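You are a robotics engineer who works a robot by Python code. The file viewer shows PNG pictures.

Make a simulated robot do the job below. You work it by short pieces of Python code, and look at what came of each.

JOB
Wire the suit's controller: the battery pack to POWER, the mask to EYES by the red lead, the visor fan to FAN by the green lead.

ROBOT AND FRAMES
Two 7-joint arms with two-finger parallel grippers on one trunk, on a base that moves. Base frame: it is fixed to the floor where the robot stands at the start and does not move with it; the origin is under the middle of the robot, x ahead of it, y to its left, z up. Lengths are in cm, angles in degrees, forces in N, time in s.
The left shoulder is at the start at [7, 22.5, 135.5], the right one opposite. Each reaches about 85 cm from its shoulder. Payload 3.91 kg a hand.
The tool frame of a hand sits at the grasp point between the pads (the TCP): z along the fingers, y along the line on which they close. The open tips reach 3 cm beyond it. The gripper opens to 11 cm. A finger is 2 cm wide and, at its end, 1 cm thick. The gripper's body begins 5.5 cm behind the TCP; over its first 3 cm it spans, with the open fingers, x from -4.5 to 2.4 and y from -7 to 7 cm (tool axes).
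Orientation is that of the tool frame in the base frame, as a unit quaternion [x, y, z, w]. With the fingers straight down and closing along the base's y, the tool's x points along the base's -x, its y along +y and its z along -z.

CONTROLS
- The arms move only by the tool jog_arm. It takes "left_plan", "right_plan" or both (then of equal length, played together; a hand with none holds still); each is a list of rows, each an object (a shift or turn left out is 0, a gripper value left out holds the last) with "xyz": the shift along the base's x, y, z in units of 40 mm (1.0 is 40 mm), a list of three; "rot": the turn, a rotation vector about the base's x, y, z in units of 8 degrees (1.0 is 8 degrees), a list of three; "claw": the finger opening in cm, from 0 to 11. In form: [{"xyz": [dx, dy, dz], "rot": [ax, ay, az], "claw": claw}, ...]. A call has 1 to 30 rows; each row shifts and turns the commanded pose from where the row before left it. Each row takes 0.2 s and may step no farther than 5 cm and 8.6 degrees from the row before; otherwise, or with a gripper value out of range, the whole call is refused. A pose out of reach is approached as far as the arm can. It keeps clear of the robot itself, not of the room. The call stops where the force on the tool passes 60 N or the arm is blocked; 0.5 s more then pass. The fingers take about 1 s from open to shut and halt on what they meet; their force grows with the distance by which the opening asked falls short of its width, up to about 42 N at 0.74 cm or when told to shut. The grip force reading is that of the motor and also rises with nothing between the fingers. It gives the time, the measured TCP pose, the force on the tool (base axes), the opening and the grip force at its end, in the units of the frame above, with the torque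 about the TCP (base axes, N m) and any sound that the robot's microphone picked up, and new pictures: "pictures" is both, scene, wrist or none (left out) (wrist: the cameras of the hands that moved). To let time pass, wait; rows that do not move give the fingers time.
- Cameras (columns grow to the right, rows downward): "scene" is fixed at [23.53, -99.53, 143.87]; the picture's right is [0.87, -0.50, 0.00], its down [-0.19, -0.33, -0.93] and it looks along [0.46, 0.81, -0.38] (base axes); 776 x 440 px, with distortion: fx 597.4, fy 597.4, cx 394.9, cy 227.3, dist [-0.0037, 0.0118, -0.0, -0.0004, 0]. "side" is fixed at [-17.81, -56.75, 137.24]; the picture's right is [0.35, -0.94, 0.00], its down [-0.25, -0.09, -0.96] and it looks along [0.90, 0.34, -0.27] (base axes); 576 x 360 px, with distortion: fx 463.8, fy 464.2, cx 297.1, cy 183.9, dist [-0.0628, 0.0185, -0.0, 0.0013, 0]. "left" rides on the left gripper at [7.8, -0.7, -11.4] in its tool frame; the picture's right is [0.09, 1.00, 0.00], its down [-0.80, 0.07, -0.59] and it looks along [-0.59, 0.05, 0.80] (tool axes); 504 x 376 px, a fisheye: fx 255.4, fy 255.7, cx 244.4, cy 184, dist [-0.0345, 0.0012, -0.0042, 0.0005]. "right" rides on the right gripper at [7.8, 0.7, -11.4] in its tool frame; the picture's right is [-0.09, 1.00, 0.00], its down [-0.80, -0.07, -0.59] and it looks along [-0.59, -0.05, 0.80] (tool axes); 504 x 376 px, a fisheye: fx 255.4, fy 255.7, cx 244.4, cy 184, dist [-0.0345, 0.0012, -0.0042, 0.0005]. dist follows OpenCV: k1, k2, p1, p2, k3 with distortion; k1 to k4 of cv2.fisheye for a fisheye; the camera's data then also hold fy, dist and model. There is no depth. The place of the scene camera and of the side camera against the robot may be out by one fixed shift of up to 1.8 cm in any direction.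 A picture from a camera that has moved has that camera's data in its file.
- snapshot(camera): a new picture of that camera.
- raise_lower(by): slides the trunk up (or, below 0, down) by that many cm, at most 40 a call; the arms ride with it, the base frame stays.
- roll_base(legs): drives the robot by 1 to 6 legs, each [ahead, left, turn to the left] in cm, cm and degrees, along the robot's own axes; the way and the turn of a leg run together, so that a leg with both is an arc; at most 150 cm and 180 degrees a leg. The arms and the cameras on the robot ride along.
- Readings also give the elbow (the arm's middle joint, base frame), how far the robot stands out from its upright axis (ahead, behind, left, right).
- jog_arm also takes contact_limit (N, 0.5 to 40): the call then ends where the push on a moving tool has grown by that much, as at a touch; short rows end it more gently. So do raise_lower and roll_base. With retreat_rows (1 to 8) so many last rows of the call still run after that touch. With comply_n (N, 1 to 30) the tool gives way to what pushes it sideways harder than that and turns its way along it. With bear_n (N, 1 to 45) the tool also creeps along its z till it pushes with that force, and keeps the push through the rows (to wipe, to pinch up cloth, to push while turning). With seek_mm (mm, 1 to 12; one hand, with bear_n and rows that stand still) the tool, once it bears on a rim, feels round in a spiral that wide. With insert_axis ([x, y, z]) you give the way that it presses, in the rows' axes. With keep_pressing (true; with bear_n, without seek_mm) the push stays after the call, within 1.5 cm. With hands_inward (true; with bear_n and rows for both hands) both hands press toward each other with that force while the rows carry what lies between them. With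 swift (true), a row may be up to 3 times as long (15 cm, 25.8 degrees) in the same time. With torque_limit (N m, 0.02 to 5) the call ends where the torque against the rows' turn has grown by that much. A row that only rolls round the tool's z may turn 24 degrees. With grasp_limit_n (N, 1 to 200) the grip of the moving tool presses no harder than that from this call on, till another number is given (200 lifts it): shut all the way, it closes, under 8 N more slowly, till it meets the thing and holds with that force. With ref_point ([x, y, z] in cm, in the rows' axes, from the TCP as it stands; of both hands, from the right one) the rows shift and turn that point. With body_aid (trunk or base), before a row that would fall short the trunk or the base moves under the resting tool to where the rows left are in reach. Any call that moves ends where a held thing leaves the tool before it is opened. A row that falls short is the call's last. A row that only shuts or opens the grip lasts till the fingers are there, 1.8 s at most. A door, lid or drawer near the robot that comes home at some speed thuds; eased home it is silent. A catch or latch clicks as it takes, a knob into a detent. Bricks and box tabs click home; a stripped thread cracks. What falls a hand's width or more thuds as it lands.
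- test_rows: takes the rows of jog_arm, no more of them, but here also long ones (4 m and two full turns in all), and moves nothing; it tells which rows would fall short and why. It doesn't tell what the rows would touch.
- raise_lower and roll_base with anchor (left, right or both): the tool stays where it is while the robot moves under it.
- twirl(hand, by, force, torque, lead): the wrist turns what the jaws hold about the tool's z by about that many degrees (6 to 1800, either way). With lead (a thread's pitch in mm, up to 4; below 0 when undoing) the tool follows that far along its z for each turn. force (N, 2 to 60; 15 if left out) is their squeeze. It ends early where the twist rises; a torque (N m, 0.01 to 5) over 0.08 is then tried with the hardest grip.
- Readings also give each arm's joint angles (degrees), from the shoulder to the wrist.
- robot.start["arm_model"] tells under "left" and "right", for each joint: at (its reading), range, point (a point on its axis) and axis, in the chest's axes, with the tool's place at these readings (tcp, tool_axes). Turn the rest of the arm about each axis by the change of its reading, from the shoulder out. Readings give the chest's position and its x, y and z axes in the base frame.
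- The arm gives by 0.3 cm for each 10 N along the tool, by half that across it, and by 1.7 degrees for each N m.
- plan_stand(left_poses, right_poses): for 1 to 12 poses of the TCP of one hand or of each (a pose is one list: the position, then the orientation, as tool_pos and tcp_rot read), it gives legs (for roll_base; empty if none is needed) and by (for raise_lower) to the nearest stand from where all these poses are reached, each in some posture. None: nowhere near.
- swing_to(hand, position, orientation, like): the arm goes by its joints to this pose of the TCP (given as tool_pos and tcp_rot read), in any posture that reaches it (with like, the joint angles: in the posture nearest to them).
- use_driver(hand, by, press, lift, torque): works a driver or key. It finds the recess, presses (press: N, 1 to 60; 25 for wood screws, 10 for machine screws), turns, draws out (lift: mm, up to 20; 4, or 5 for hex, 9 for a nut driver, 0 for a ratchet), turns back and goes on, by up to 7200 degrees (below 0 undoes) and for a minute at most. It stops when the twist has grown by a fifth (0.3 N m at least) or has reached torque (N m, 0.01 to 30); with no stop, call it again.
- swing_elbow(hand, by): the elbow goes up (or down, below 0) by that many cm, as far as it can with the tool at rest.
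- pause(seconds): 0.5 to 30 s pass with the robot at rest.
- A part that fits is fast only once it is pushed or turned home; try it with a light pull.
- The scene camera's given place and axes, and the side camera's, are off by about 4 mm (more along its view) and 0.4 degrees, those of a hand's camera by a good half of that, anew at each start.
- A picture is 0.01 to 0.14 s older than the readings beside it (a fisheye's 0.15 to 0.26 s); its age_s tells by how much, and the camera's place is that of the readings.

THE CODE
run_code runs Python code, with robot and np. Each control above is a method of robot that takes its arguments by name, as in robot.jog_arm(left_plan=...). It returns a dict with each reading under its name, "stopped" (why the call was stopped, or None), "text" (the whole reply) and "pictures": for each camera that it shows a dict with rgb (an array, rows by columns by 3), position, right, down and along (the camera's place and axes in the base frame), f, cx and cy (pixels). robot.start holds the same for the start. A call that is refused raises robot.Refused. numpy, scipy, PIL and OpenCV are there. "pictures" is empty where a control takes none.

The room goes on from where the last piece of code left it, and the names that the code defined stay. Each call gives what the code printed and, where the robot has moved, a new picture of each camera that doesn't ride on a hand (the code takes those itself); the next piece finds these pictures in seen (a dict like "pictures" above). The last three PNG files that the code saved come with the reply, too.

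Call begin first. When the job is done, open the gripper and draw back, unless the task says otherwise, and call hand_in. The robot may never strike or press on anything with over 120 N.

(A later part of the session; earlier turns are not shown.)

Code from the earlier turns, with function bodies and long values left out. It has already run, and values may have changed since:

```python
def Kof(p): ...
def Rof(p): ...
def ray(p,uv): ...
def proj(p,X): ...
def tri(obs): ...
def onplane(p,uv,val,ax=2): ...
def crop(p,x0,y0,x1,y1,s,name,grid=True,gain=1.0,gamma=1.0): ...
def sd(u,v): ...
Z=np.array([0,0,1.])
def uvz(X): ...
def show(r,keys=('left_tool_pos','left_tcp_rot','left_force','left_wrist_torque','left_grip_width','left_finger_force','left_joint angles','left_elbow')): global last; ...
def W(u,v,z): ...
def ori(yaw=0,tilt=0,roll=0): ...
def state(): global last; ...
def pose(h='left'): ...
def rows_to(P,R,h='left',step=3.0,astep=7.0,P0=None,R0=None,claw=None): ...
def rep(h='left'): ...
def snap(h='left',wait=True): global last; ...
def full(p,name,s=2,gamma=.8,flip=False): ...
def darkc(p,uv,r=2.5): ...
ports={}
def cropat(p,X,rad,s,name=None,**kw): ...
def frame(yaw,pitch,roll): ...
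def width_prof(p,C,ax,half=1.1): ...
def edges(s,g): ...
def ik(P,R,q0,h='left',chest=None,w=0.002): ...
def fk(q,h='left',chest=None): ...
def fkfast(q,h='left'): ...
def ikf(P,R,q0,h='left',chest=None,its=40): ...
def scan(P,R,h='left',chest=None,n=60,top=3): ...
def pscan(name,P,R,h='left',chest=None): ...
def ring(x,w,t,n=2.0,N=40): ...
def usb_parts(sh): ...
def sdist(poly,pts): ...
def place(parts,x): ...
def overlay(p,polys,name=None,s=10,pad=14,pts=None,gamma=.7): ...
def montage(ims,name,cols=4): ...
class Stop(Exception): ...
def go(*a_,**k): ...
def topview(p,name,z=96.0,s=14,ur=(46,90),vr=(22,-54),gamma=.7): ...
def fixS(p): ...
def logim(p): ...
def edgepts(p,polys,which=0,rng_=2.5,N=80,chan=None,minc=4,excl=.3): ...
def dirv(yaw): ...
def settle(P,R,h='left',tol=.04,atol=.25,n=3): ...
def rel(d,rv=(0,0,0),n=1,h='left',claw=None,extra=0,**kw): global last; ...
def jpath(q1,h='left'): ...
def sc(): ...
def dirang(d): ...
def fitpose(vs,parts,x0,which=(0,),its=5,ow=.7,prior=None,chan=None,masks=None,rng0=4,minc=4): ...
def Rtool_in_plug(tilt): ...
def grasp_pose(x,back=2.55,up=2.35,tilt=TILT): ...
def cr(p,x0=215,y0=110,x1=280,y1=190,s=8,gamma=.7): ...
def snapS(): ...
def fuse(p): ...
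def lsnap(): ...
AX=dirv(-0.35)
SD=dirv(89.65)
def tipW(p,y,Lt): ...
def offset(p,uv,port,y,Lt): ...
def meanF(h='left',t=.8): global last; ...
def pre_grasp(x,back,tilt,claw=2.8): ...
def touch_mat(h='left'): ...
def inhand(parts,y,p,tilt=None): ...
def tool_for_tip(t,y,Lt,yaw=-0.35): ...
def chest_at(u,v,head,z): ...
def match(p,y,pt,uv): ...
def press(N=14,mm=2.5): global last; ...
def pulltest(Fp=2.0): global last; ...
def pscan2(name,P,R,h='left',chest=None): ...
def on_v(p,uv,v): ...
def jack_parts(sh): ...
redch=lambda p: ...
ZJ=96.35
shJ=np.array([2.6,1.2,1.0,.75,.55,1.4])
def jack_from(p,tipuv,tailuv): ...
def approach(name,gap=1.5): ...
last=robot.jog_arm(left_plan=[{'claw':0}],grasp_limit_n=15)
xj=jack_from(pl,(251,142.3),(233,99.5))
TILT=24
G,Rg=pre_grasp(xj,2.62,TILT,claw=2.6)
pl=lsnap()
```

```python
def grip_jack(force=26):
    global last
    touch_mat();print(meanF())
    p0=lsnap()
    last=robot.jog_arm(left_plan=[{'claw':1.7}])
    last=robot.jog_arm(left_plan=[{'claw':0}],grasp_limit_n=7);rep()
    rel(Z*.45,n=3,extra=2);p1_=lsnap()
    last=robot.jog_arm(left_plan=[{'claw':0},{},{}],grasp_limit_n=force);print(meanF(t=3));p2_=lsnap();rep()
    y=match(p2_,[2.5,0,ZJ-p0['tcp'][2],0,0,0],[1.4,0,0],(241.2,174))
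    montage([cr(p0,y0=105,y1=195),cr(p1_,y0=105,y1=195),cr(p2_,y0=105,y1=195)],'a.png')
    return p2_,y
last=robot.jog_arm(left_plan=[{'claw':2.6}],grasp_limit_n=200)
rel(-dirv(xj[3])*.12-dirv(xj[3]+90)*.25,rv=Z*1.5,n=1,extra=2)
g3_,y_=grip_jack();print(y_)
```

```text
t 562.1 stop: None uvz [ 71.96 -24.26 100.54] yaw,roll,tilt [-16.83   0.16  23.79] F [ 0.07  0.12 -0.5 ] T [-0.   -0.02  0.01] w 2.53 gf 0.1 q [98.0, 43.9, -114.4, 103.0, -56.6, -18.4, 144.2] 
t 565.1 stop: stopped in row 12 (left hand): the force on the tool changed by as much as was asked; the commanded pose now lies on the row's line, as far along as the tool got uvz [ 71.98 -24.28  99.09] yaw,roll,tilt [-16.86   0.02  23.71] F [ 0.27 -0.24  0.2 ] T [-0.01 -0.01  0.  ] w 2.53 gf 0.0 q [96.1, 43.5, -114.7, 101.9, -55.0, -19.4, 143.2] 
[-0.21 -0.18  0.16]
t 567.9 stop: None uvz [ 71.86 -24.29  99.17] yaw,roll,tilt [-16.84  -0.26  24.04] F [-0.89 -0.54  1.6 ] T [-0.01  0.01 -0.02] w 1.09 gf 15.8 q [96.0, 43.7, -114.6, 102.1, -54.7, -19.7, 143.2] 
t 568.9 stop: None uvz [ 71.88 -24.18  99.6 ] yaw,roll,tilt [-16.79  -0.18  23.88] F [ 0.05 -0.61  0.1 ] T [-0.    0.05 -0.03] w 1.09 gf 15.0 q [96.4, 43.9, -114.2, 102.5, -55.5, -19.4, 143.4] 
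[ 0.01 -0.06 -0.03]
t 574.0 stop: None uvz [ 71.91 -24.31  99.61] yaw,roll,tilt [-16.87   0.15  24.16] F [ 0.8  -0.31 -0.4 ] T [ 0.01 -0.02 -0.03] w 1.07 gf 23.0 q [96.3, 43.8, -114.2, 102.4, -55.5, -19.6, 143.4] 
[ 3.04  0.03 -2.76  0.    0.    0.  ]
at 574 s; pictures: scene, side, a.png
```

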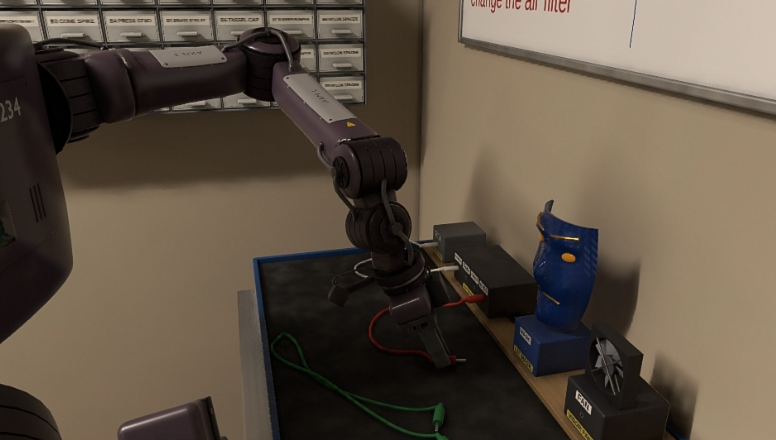

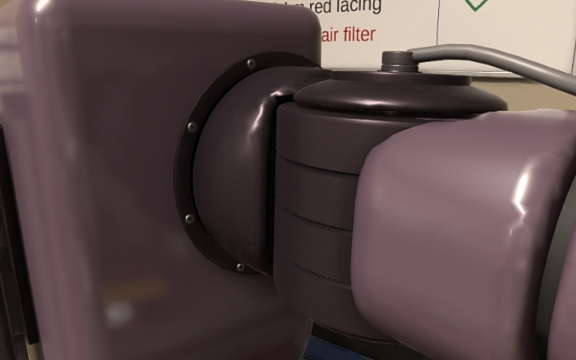

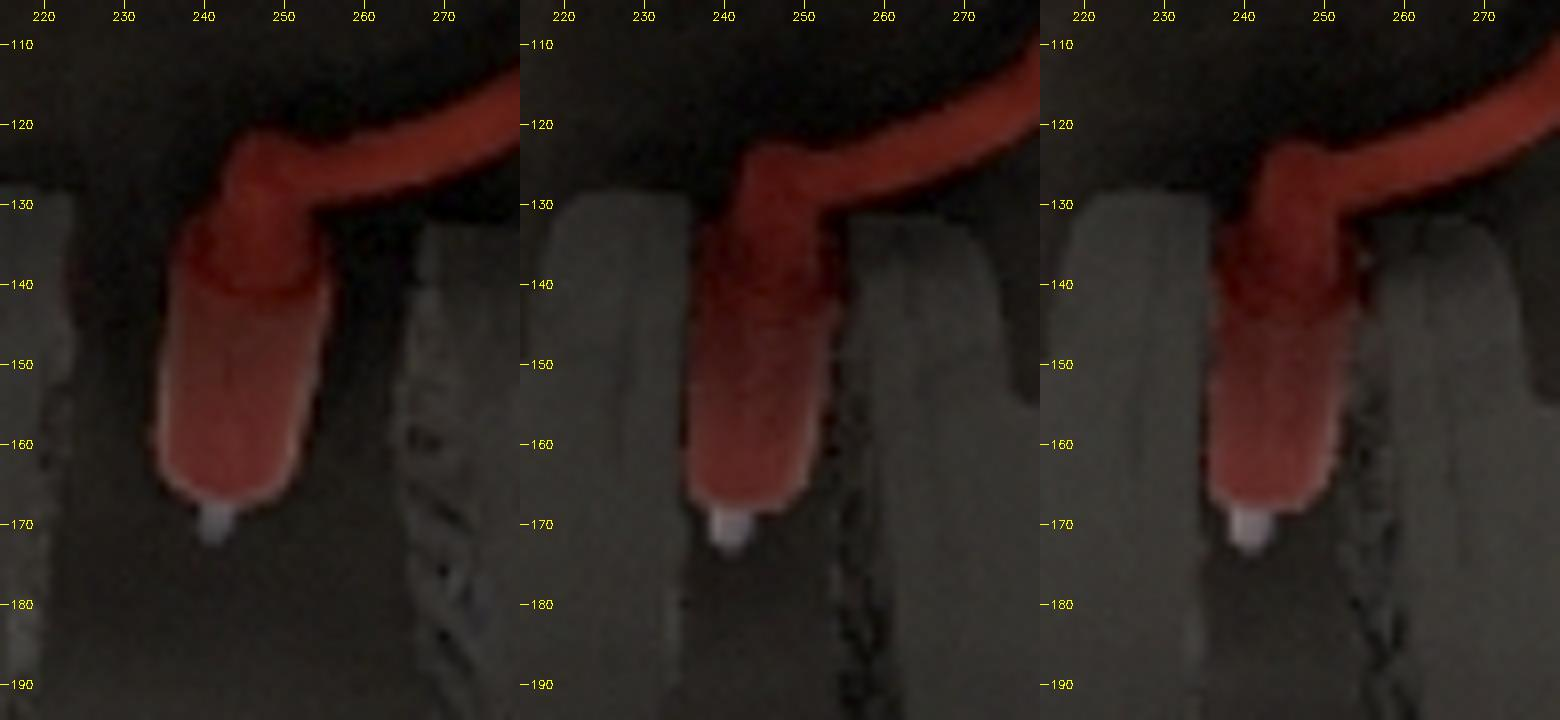

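```python
yIn=match(g3_,[2.7,0,-2.82,0,0,0],[1.4,0,0],(240.8,171.9));print(yIn)
rel(Z*3,n=5)
pl=approach('MASK');crop(pl,210,145,280,212,12,'b.png',gamma=.6)
s_=snapS();crop(s_,420,180,620,390,4,'a.png',gamma=.7)
P,R=pose();print('body front edge',uvz(P+R.apply([-4.5,0,-5.5])))
```

```text
[ 2.84 -0.02 -2.82  0.    0.    0.  ]
t 575.4 stop: None uvz [ 71.96 -24.25 102.59] yaw,roll,tilt [-16.89   0.04  24.19] F [0.7  0.49 0.4 ] T [-0.   -0.03 -0.01] w 1.07 gf 22.9 q [99.1, 44.9, -111.8, 104.3, -59.8, -17.7, 144.8] 
t 577.0 stop: None uvz [ 75.13 -28.26 102.74] yaw,roll,tilt [-0.39 -0.11 23.52] F [-1.07  0.14  0.7 ] T [0.   0.02 0.  ] w 1.07 gf 23.2 q [96.5, 31.0, -109.1, 90.0, -67.2, -17.1, 162.8] 
t 578.1 stop: None uvz [ 77.45 -28.21 102.14] yaw,roll,tilt [-0.42 -0.18 23.89] F [-0.97 -1.07  0.  ] T [0.01 0.01 0.01] w 1.07 gf 22.9 q [96.2, 29.7, -109.0, 84.5, -65.8, -15.6, 158.8] 
predicted port px [[239.77 183.03]]
body front edge [ 79.31 -28.19 109.  ]
at 579 s; pictures: scene, side, b.png, a.png
```

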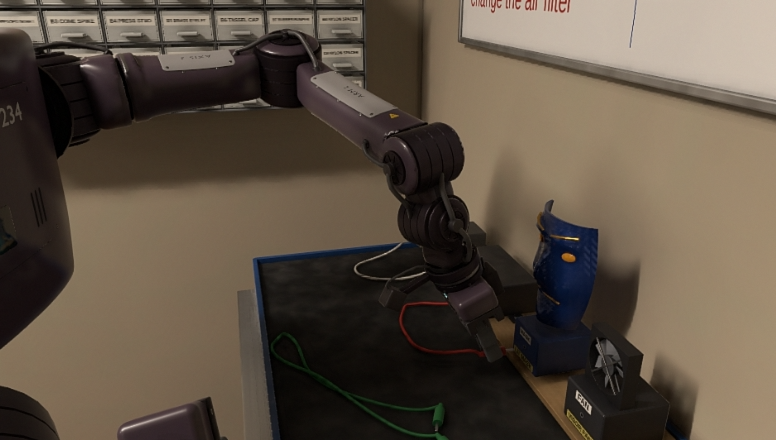

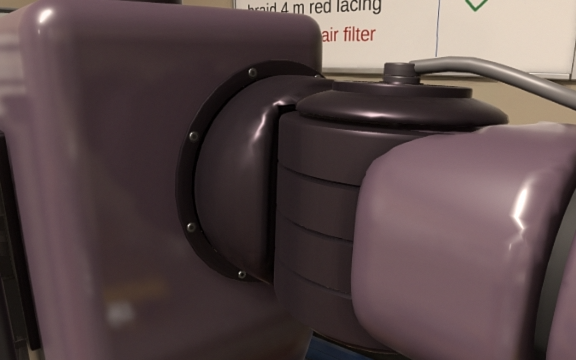

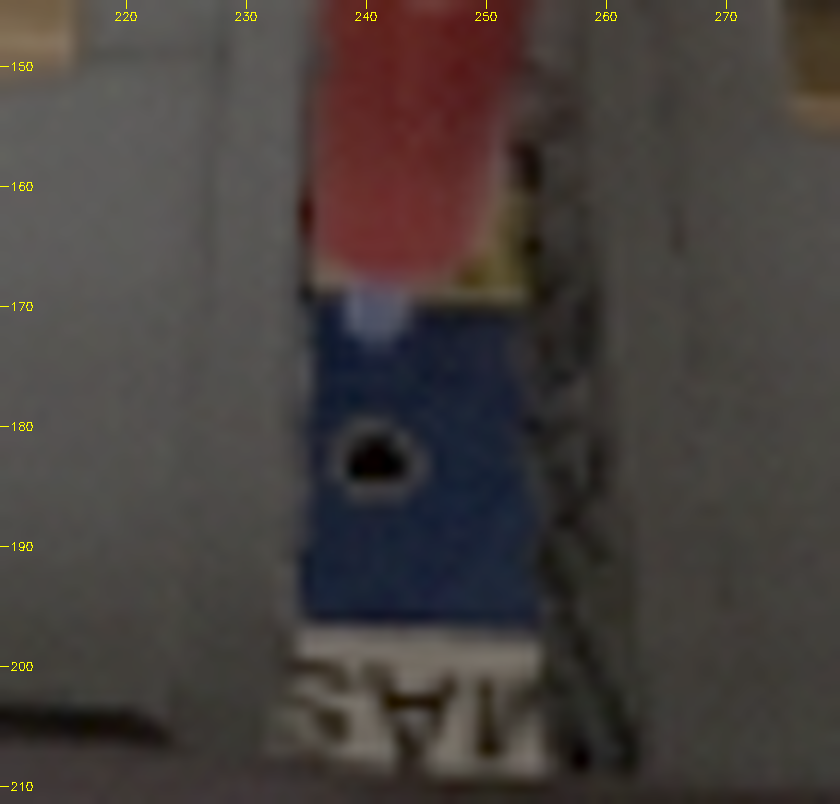

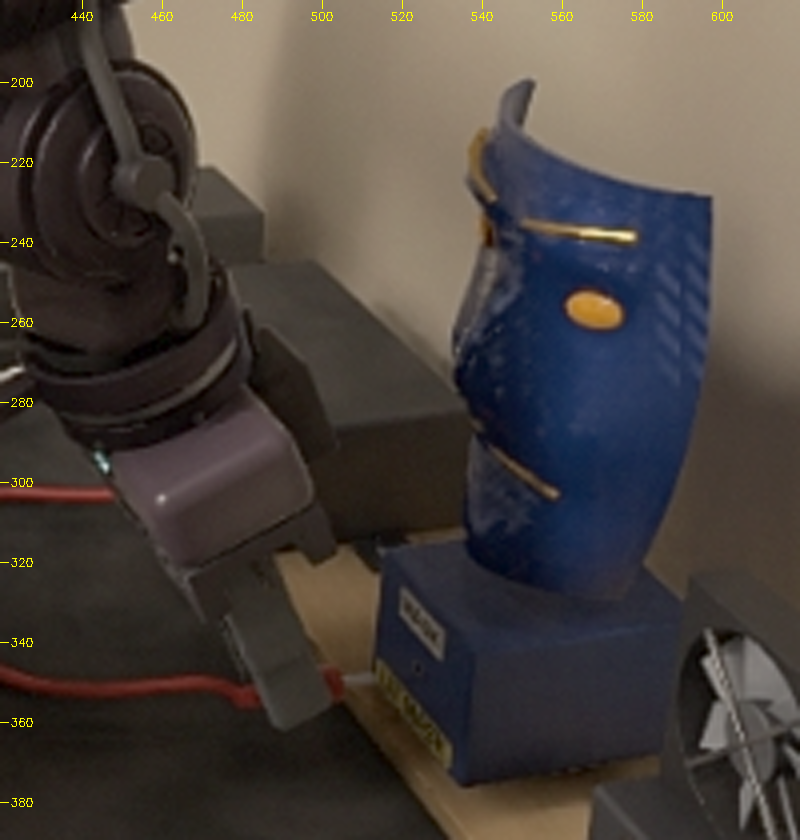

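```python
e=offset(pl,(240.8,182.9),ports['MASK'],yIn,1.4)
rel(AX*(e@AX-.55)+SD*(e@SD)+Z*e[2],n=4,extra=2)
pl=lsnap();print(proj(pl,ports['MASK']));crop(pl,215,150,275,205,14,'b.png',gamma=.6)
s_=snapS();cropat(s_,ports['MASK'],25,16,'a.png',gamma=.6)
```

```text
port-tip: ahead 1.56 left 0.11 up 0.04  port seen [ 83.31 -28.19  99.36]
t 579.9 stop: None uvz [ 78.45 -27.99 102.34] yaw,roll,tilt [-0.42 -0.18 23.89] F [-0.44  0.51  0.3 ] T [-0.   -0.02  0.02] w 1.07 gf 23.0 q [96.0, 29.3, -108.9, 82.1, -65.3, -14.9, 157.0] 
[[237.4  175.71]]
at 580 s; pictures: scene, side, b.png, a.png
```

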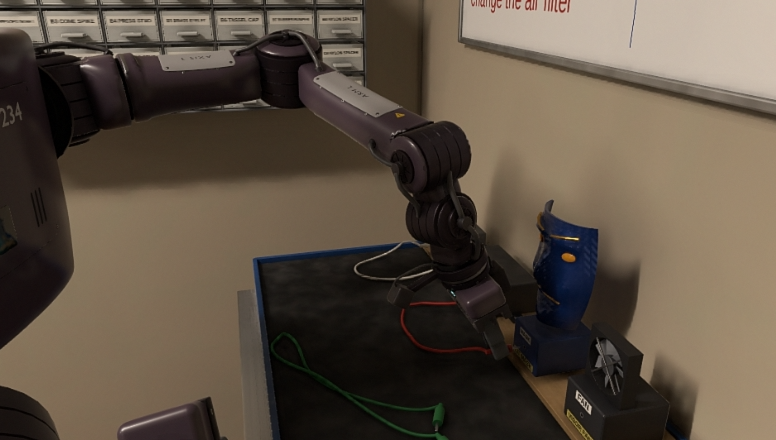

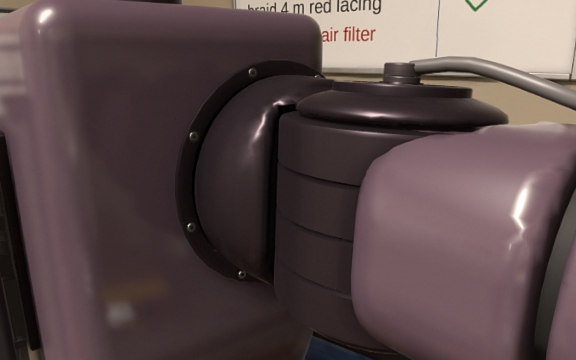

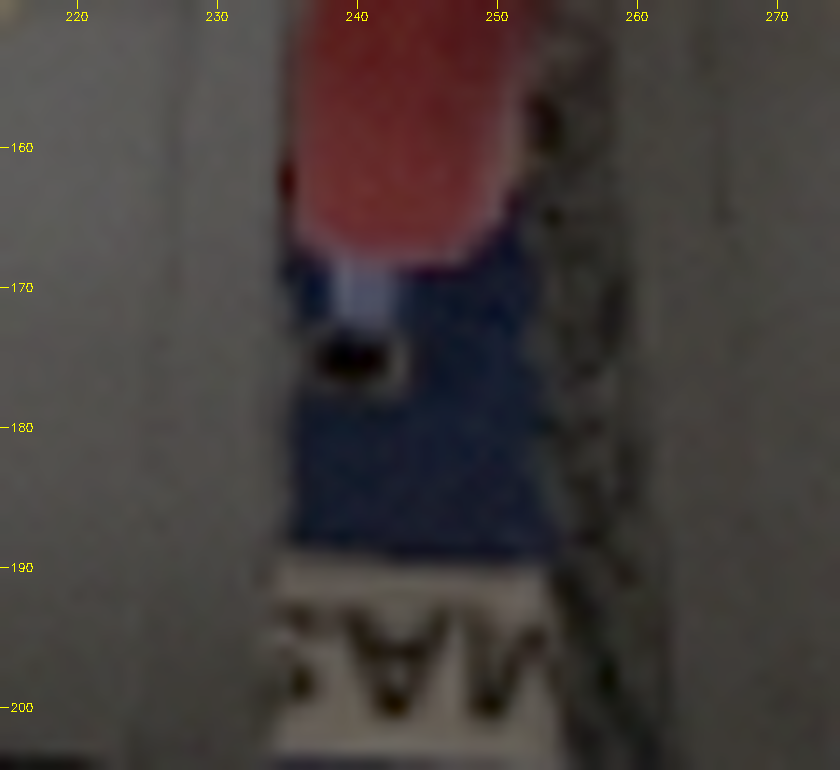

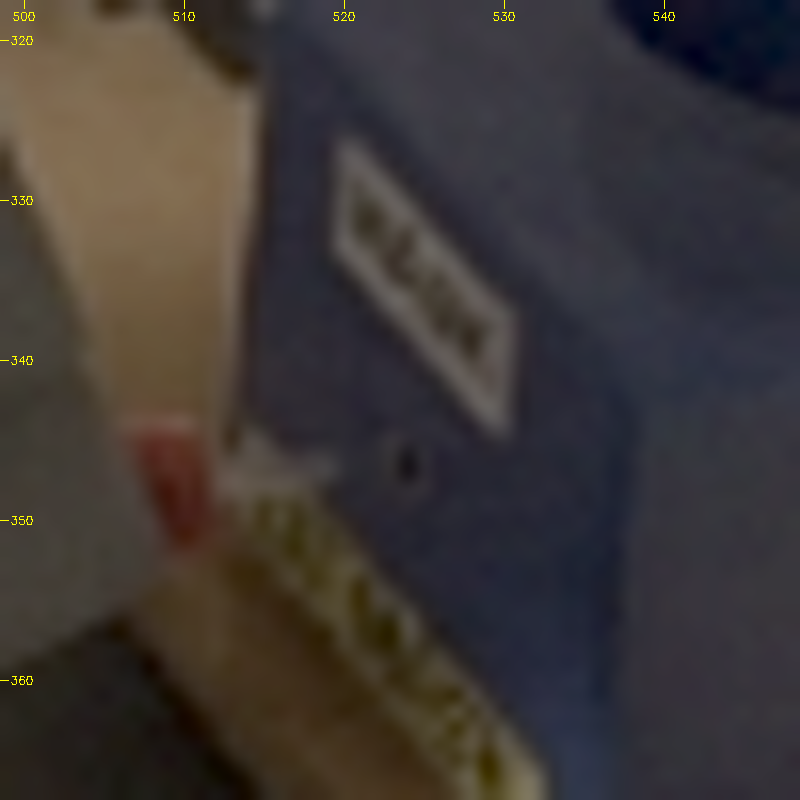

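```python
e=offset(pl,(239.7,175.1),ports['MASK'],yIn,1.4)
rel(SD*(e@SD)*.8+Z*(e[2]*.5-.02)+AX*.15,n=2,extra=2)
pl=lsnap();c1=cr(pl,220,150,265,205,12,.6)
P0=pose()[0]
r=rel(AX*1.2,n=16,contact_limit=3)
print('advance',(pose()[0]-P0)@AX,meanF())
pl=lsnap();print(proj(pl,ports['MASK']));montage([c1,cr(pl,220,150,265,205,12,.6)],'b.png')
s_=snapS();cropat(s_,ports['MASK'],25,16,'a.png',gamma=.6)
```

```text
port-tip: ahead 0.64 left -0.05 up -0.11  port seen [ 83.31 -28.1   99.31]
t 581.3 stop: None uvz [ 78.68 -28.12 102.14] yaw,roll,tilt [-0.42 -0.18 23.89] F [-0.53  0.07  0.3 ] T [ 0.03  0.01 -0.02] w 1.07 gf 23.5 q [95.8, 29.1, -108.9, 81.7, -65.1, -14.8, 156.8] 
t 584.8 stop: stopped in row 13 (left hand): the force on the tool changed by as much as was asked; the commanded pose now lies on the row's line, as far along as the tool got uvz [ 79.35 -28.11 102.15] yaw,roll,tilt [-0.29 -0.07 23.99] F [-1.8   0.57  0.3 ] T [0.04 0.01 0.09] w 1.07 gf 23.2 q [95.6, 28.2, -108.9, 79.4, -64.9, -14.2, 155.6] 
advance 0.6693339391484964 [-0.69  2.1   0.38]
[[239.06 170.26]]
at 586 s; pictures: scene, side, b.png, a.png
```

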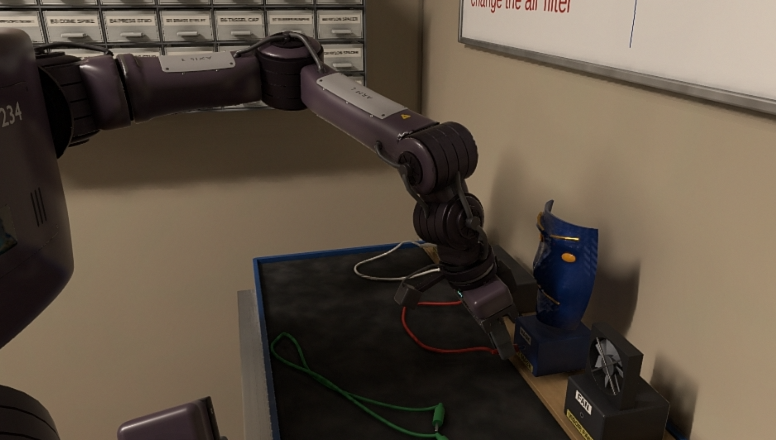

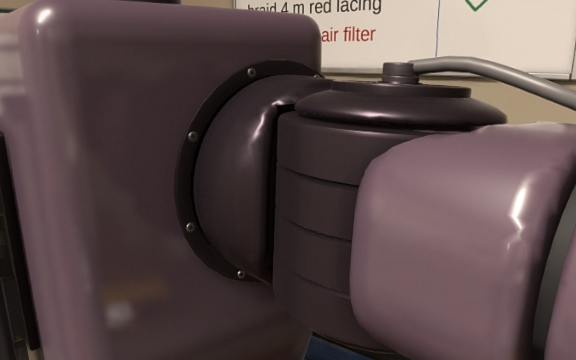

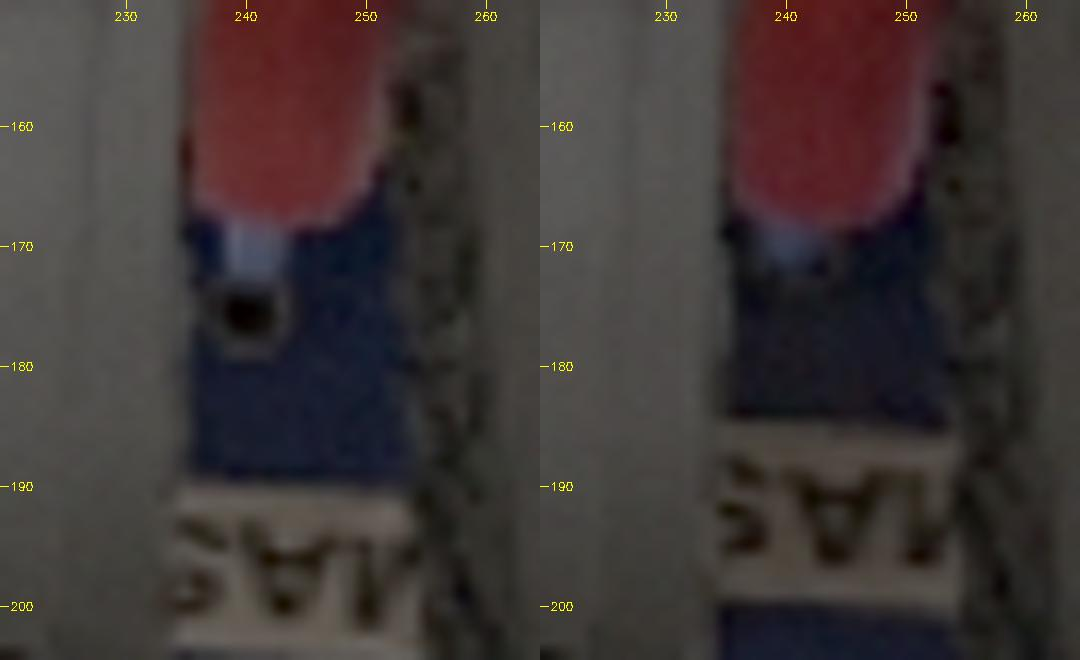

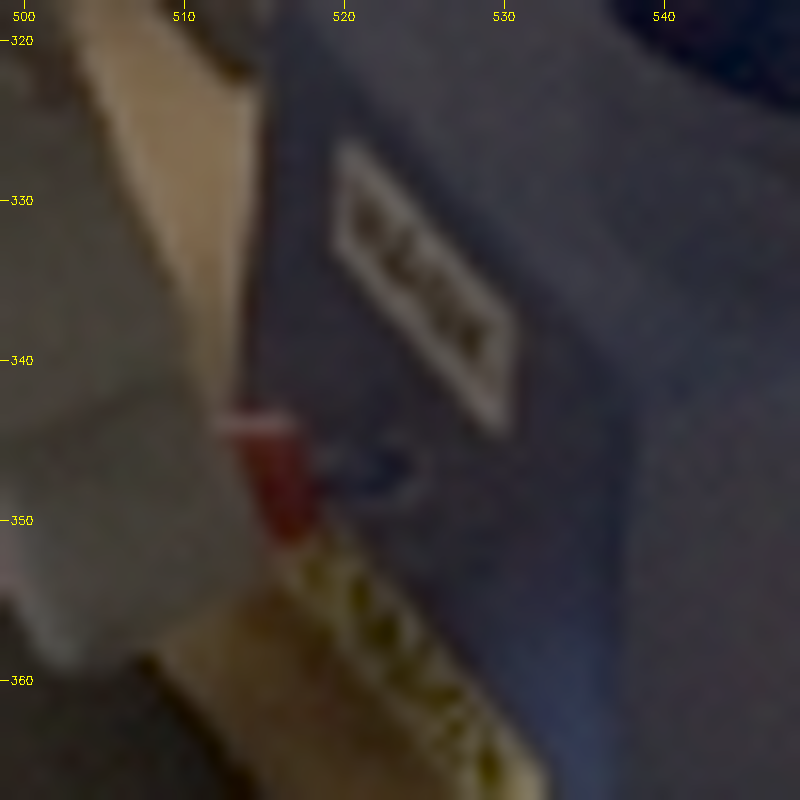

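```python
import inspect
print(ports, {k:uvz(v) for k,v in ports.items()})
p=lsnap(); full(p,'a.png')
```

```text
{'EYES': array([ 77.35, -33.97,  99.4 ]), 'CHEST': array([ 78.29, -30.34,  99.4 ]), 'CFAN': array([ 79.26, -26.78,  99.37]), 'POWER': array([ 80.23, -23.08,  99.38]), 'OUT': array([ 82.97, -12.56,  99.38]), 'MASK': array([ 73.74, -47.97,  99.38])} {'EYES': array([ 83.35, -13.81,  99.4 ]), 'CHEST': array([ 83.36, -10.07,  99.4 ]), 'CFAN': array([83.42, -6.37, 99.37]), 'POWER': array([83.45, -2.55, 99.38]), 'OUT': array([83.5 ,  8.33, 99.38]), 'MASK': array([ 83.31, -28.27,  99.38])}
at 587 s; pictures: scene, side, a.png
```

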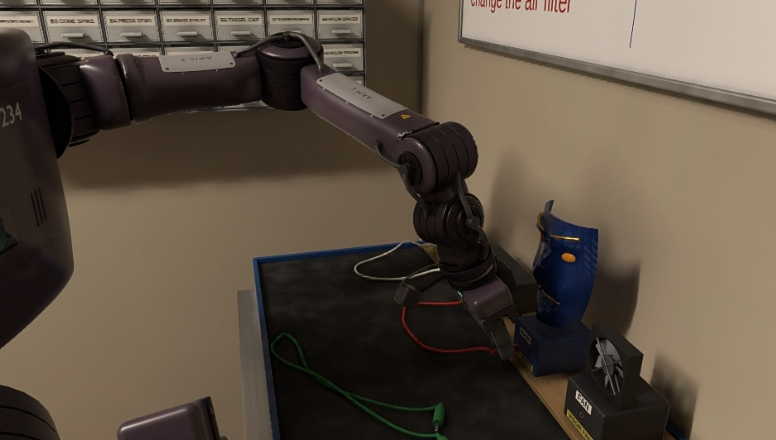

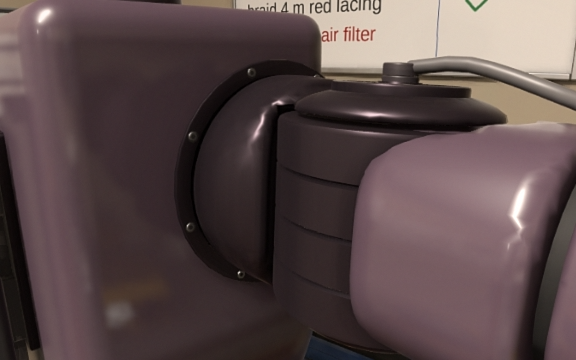

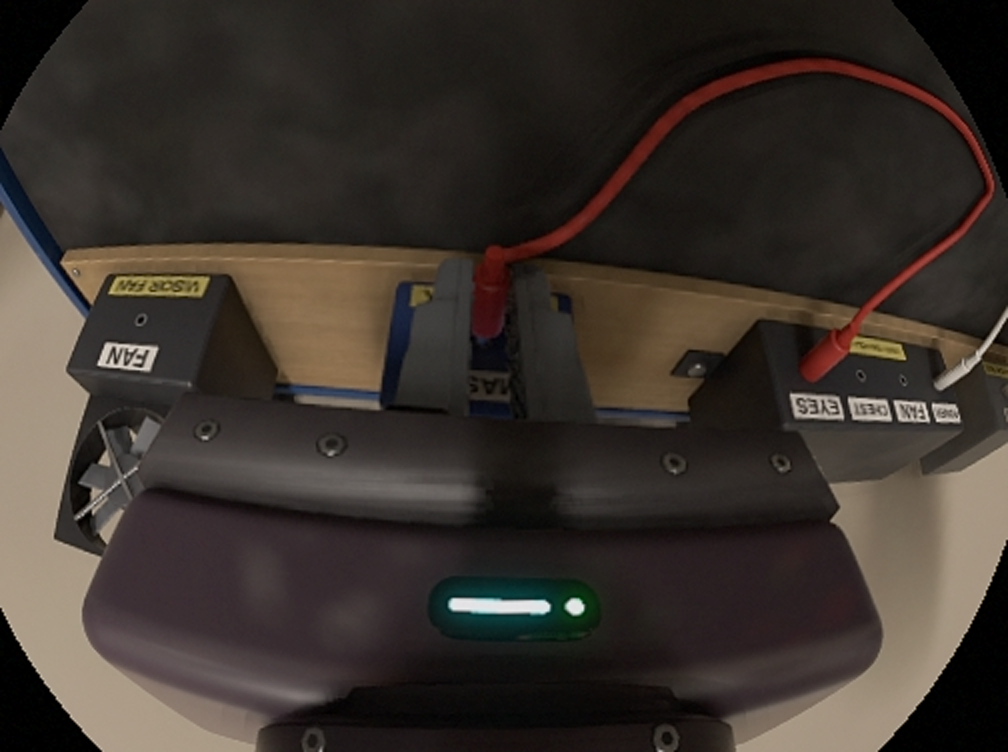

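```python
rel(SD*.05,extra=1);print(meanF())
press(14,2);print(meanF())
p=lsnap(); crop(p,190,100,300,220,8,'a.png',gamma=.7)
```

```text
t 587.1 stop: None uvz [ 79.35 -28.11 102.15] yaw,roll,tilt [-0.29 -0.07 23.99] F [-0.69  2.3   0.1 ] T [ 0.04 -0.02  0.07] w 1.07 gf 23.4 q [95.6, 28.2, -108.9, 79.4, -64.9, -14.2, 155.6] 
[-0.5   1.77  0.44]
t 592.8 stop: stopped in row 5 (left hand): it sank and bears again, or is held from two sides; the commanded pose is now the measured one uvz [ 80.61 -28.06 102.17] yaw,roll,tilt [-1.38 -0.89 19.77] F [-3.33  1.73  0.4 ] T [0.04 0.1  0.06] w 1.07 gf 24.5 q [94.8, 26.5, -107.7, 72.2, -65.7, -8.0, 150.0] SOUND ['snap']
['left_mean force: [-6.29, 2.8, 1.76]', 'the left tool went since the first touch: [0.83, -0.14, 0.08]', 'heard: snap']
advance 1.27 left 0.06 up 0.02
[-2.9   1.67  0.86]
at 594 s; pictures: scene, side, a.png
```

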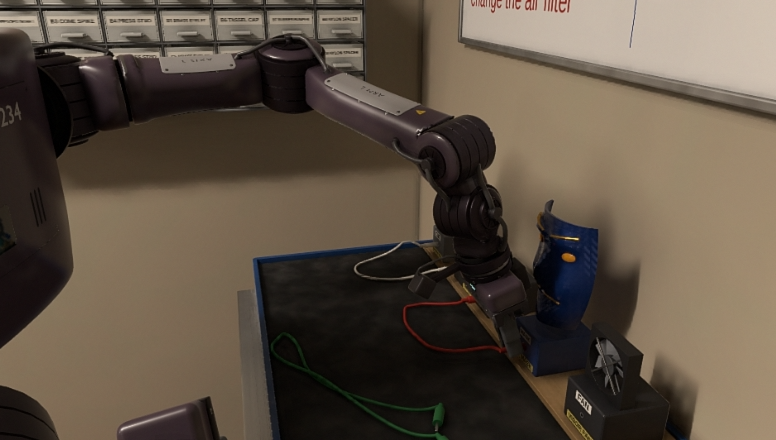

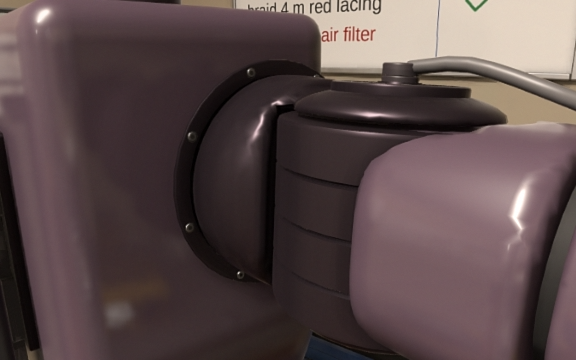

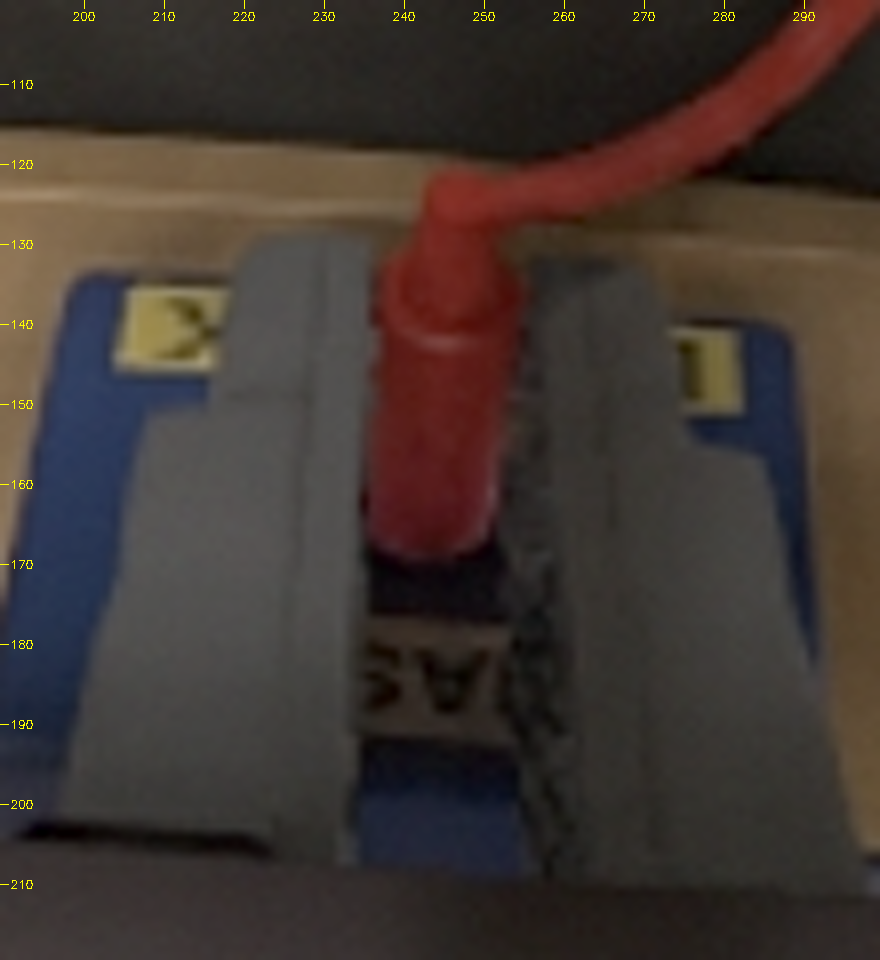

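```python
pulltest(1.8)
p=lsnap(); crop(p,190,100,300,220,8,'a.png',gamma=.7)
```

```text
[-0.81  0.43 -0.74] moved -0.01 None
[ 1.39 -0.6  -0.94] moved -0.01 None
[ 2.36 -0.5  -0.48] moved -0.01 None
t 598.7 stop: None uvz [ 80.6  -28.05 102.17] yaw,roll,tilt [-1.5  -0.95 20.01] F [-0.07 -0.12 -0.3 ] T [-0.05  0.02  0.03] w 1.07 gf 24.1 q [94.9, 26.9, -107.6, 72.7, -65.6, -8.3, 150.0] 
[-0.55  0.09 -0.25]
at 600 s; pictures: scene, side, a.png
```

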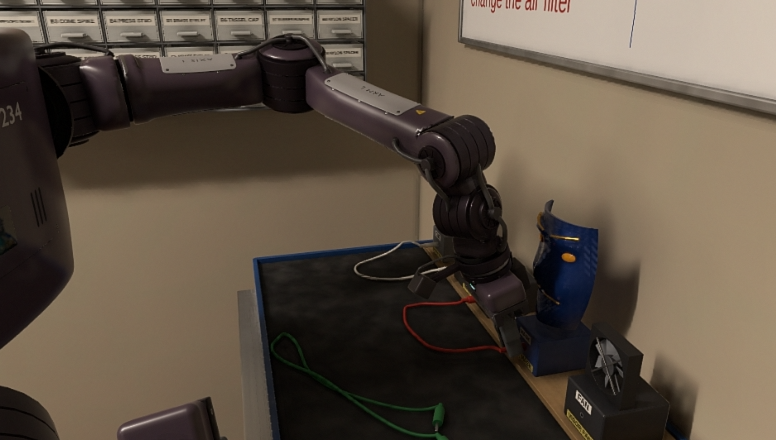

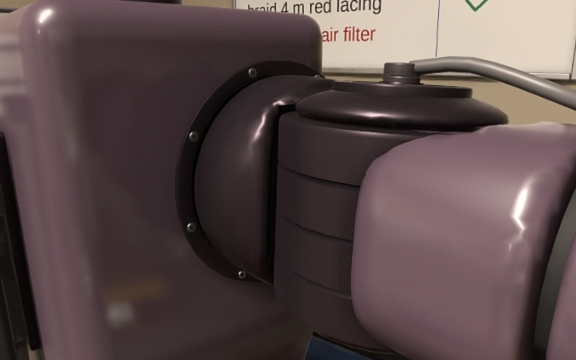

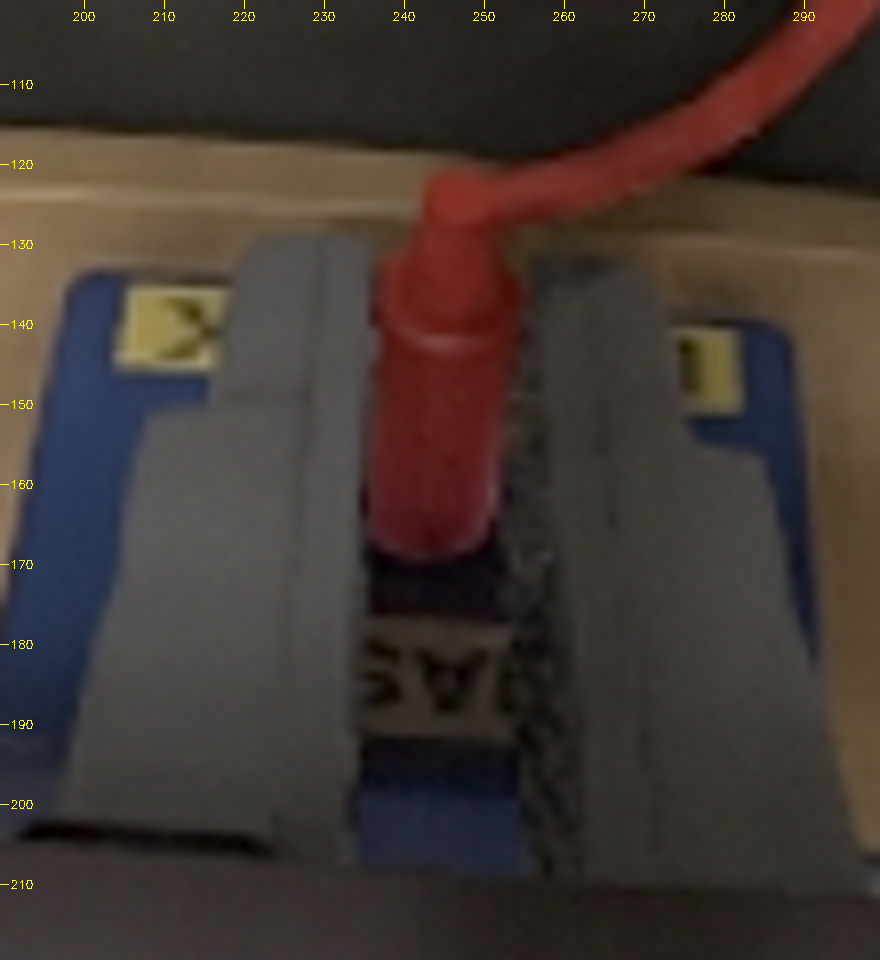

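```python
last=robot.jog_arm(left_plan=[{'claw':2.6},{},{}]);rep()
rel(-AX*.3+Z*.5,n=2)
rel(Z*1.5-AX*.7,n=3)
rel(Z*3-AX*2.5,n=5)
p=lsnap(); full(p,'a.png')
print(last.get('heard'))
```

```text
t 601.2 stop: None uvz [ 80.84 -28.15 102.17] yaw,roll,tilt [-1.37 -0.88 19.88] F [-0.07  0.29  0.8 ] T [ 0.    0.02 -0.01] w 2.64 gf 0.0 q [94.8, 26.6, -107.6, 72.3, -65.6, -8.2, 149.9] 
t 601.9 stop: None uvz [ 80.52 -27.95 102.81] yaw,roll,tilt [-1.37 -0.88 19.88] F [-0.22  0.46 -0.2 ] T [0.01 0.01 0.01] w 2.64 gf 0.1 q [95.4, 27.2, -107.2, 73.5, -66.4, -8.4, 150.4] 
t 602.9 stop: None uvz [ 79.76 -27.9  104.32] yaw,roll,tilt [-1.37 -0.88 19.88] F [-0.46  0.19  0.  ] T [ 0.    0.02 -0.05] w 2.64 gf 0.1 q [96.7, 28.2, -106.1, 76.0, -68.5, -8.4, 151.7] 
t 604.4 stop: None uvz [ 77.23 -27.97 107.32] yaw,roll,tilt [-1.37 -0.88 19.88] F [ 0.54 -0.89 -0.6 ] T [0.01 0.01 0.  ] w 2.64 gf 0.0 q [99.6, 31.0, -103.6, 83.7, -73.4, -9.0, 156.1] 
None
at 605 s; pictures: scene, side, a.png
```

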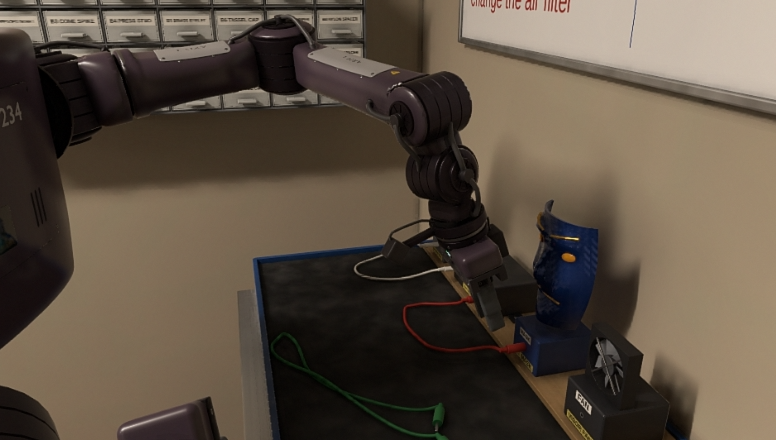

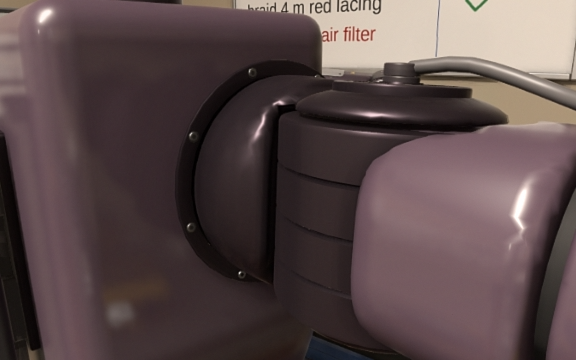

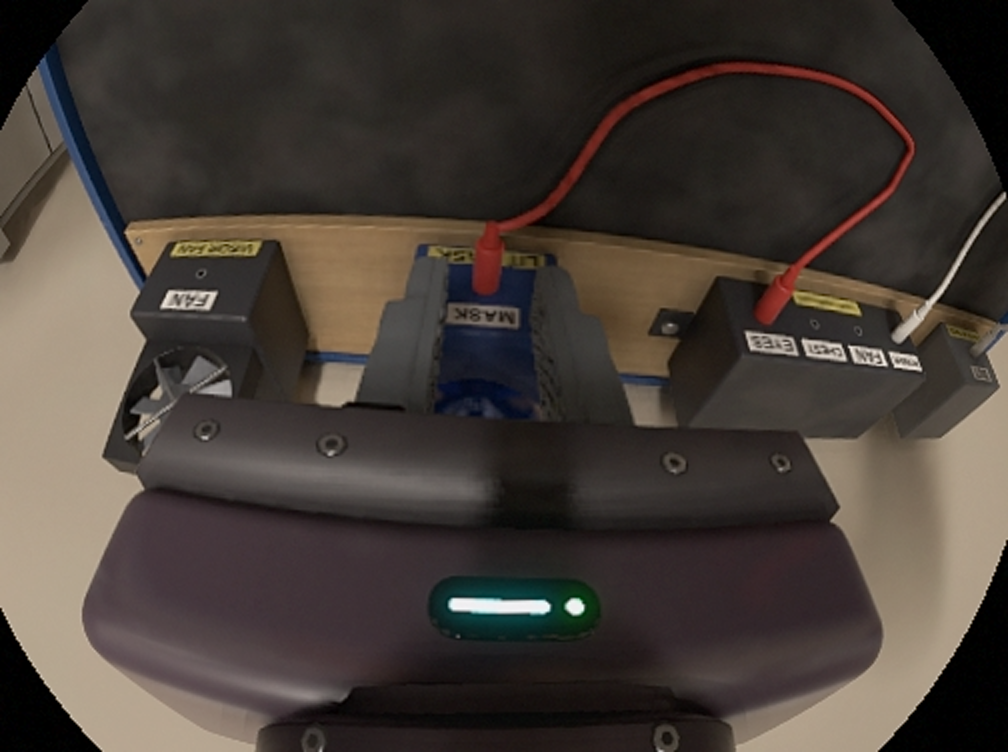

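```python
pF1=p
crop(p,70,110,150,170,12,'b.png',gamma=.7)
go(W(70,-28,110),ori(0,20))
go(W(68,-36,108),ori(-50,12),astep=5)
p=lsnap(); full(p,'a.png'); topview(p,'c.png',z=96.3,s=22,ur=(48,84),vr=(-6,-52))
```

```text
t 605.9 stop: None uvz [ 70.13 -27.97 109.87] yaw,roll,tilt [-0.31 -0.05 20.45] F [ 0.29 -0.34  0.1 ] T [ 0.02 -0.01  0.01] w 2.64 gf 0.0 q [108.1, 33.5, -107.2, 102.0, -77.1, -7.2, 172.3] 
t 608.6 stop: None uvz [ 67.87 -36.   108.04] yaw,roll,tilt [-49.82   0.02  11.5 ] F [-0.17 -0.56  0.1 ] T [ 0.    0.   -0.03] w 2.64 gf 0.1 q [106.2, 24.4, -108.9, 91.9, -67.3, 7.9, 123.9]
at 609 s; pictures: scene, side, b.png, a.png, c.png
```

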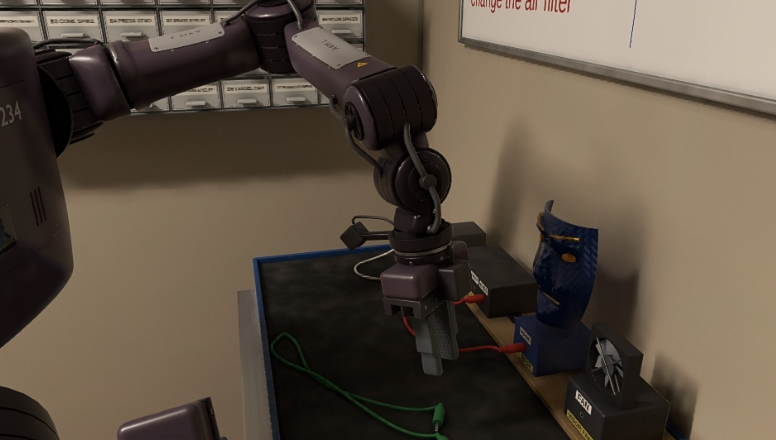

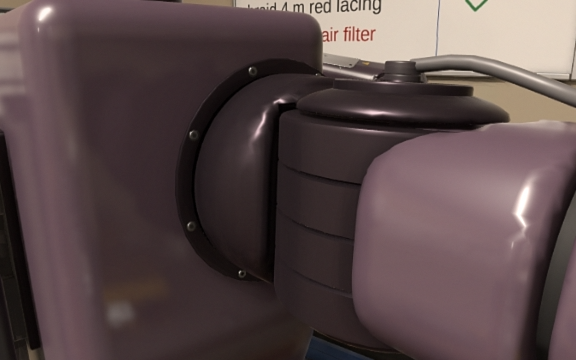

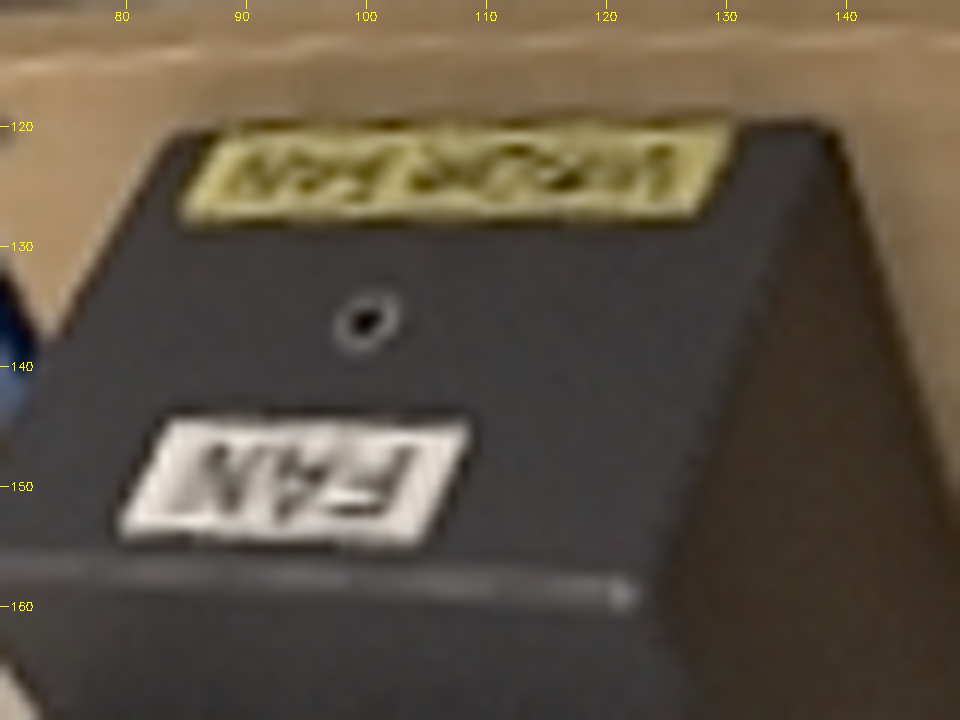

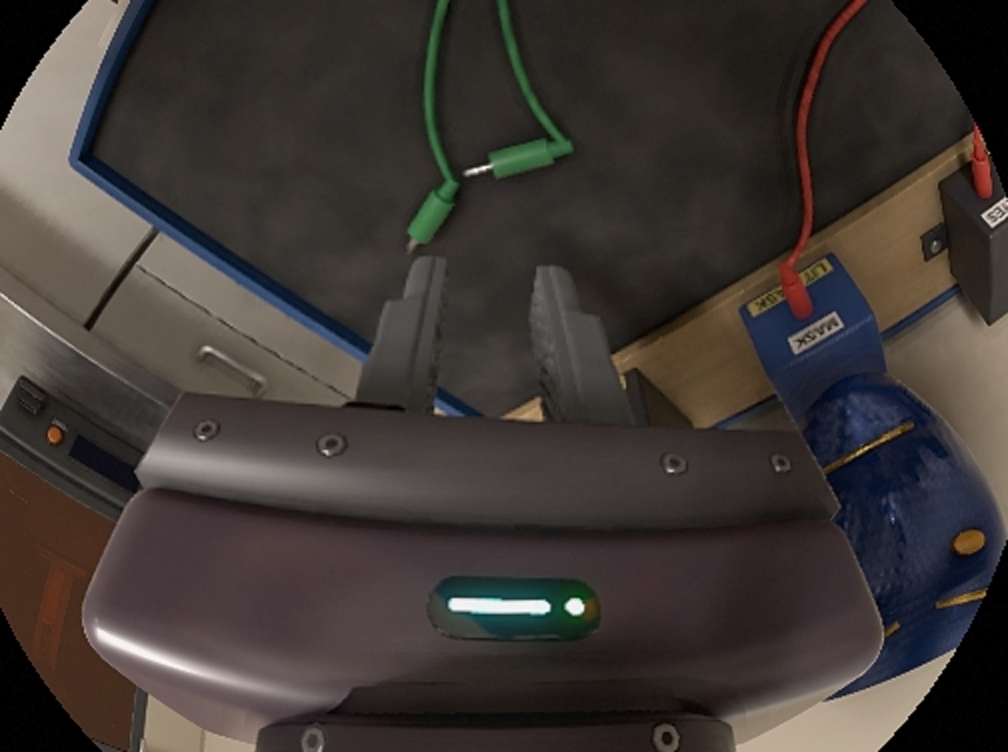

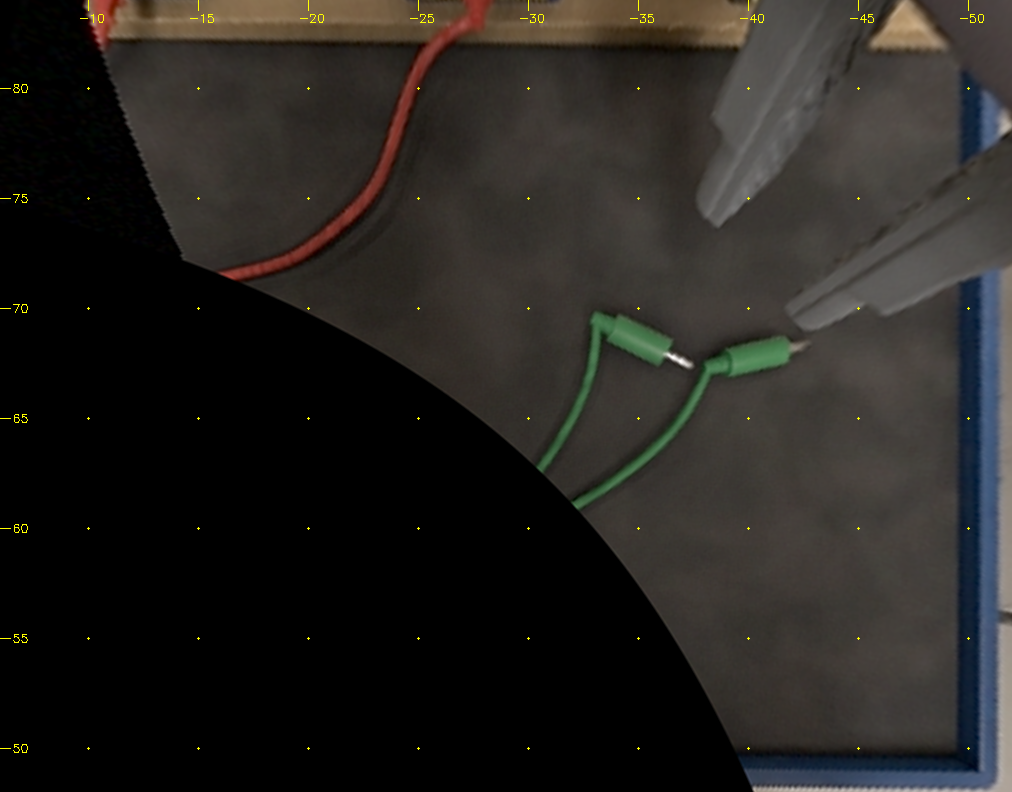

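```python
pG0=p
print('FAN',uvz(onplane(pF1,(100.0,136.2),99.38)))
go(W(63,-32,115),ori(-50,3),astep=5)
p=lsnap(); full(p,'a.png'); topview(p,'c.png',z=96.1,s=22,ur=(46,84),vr=(-2,-52))
```

```text
FAN [ 83.13 -42.84  99.38]
t 610.4 stop: None uvz [ 63.1  -31.95 114.93] yaw,roll,tilt [-49.87   0.04   3.09] F [ 0.44 -0.1   0.1 ] T [ 0.02 -0.03 -0.02] w 2.64 gf 0.1 q [123.1, 25.2, -115.2, 101.3, -71.6, 24.9, 129.5]
at 611 s; pictures: scene, side, a.png, c.png
```

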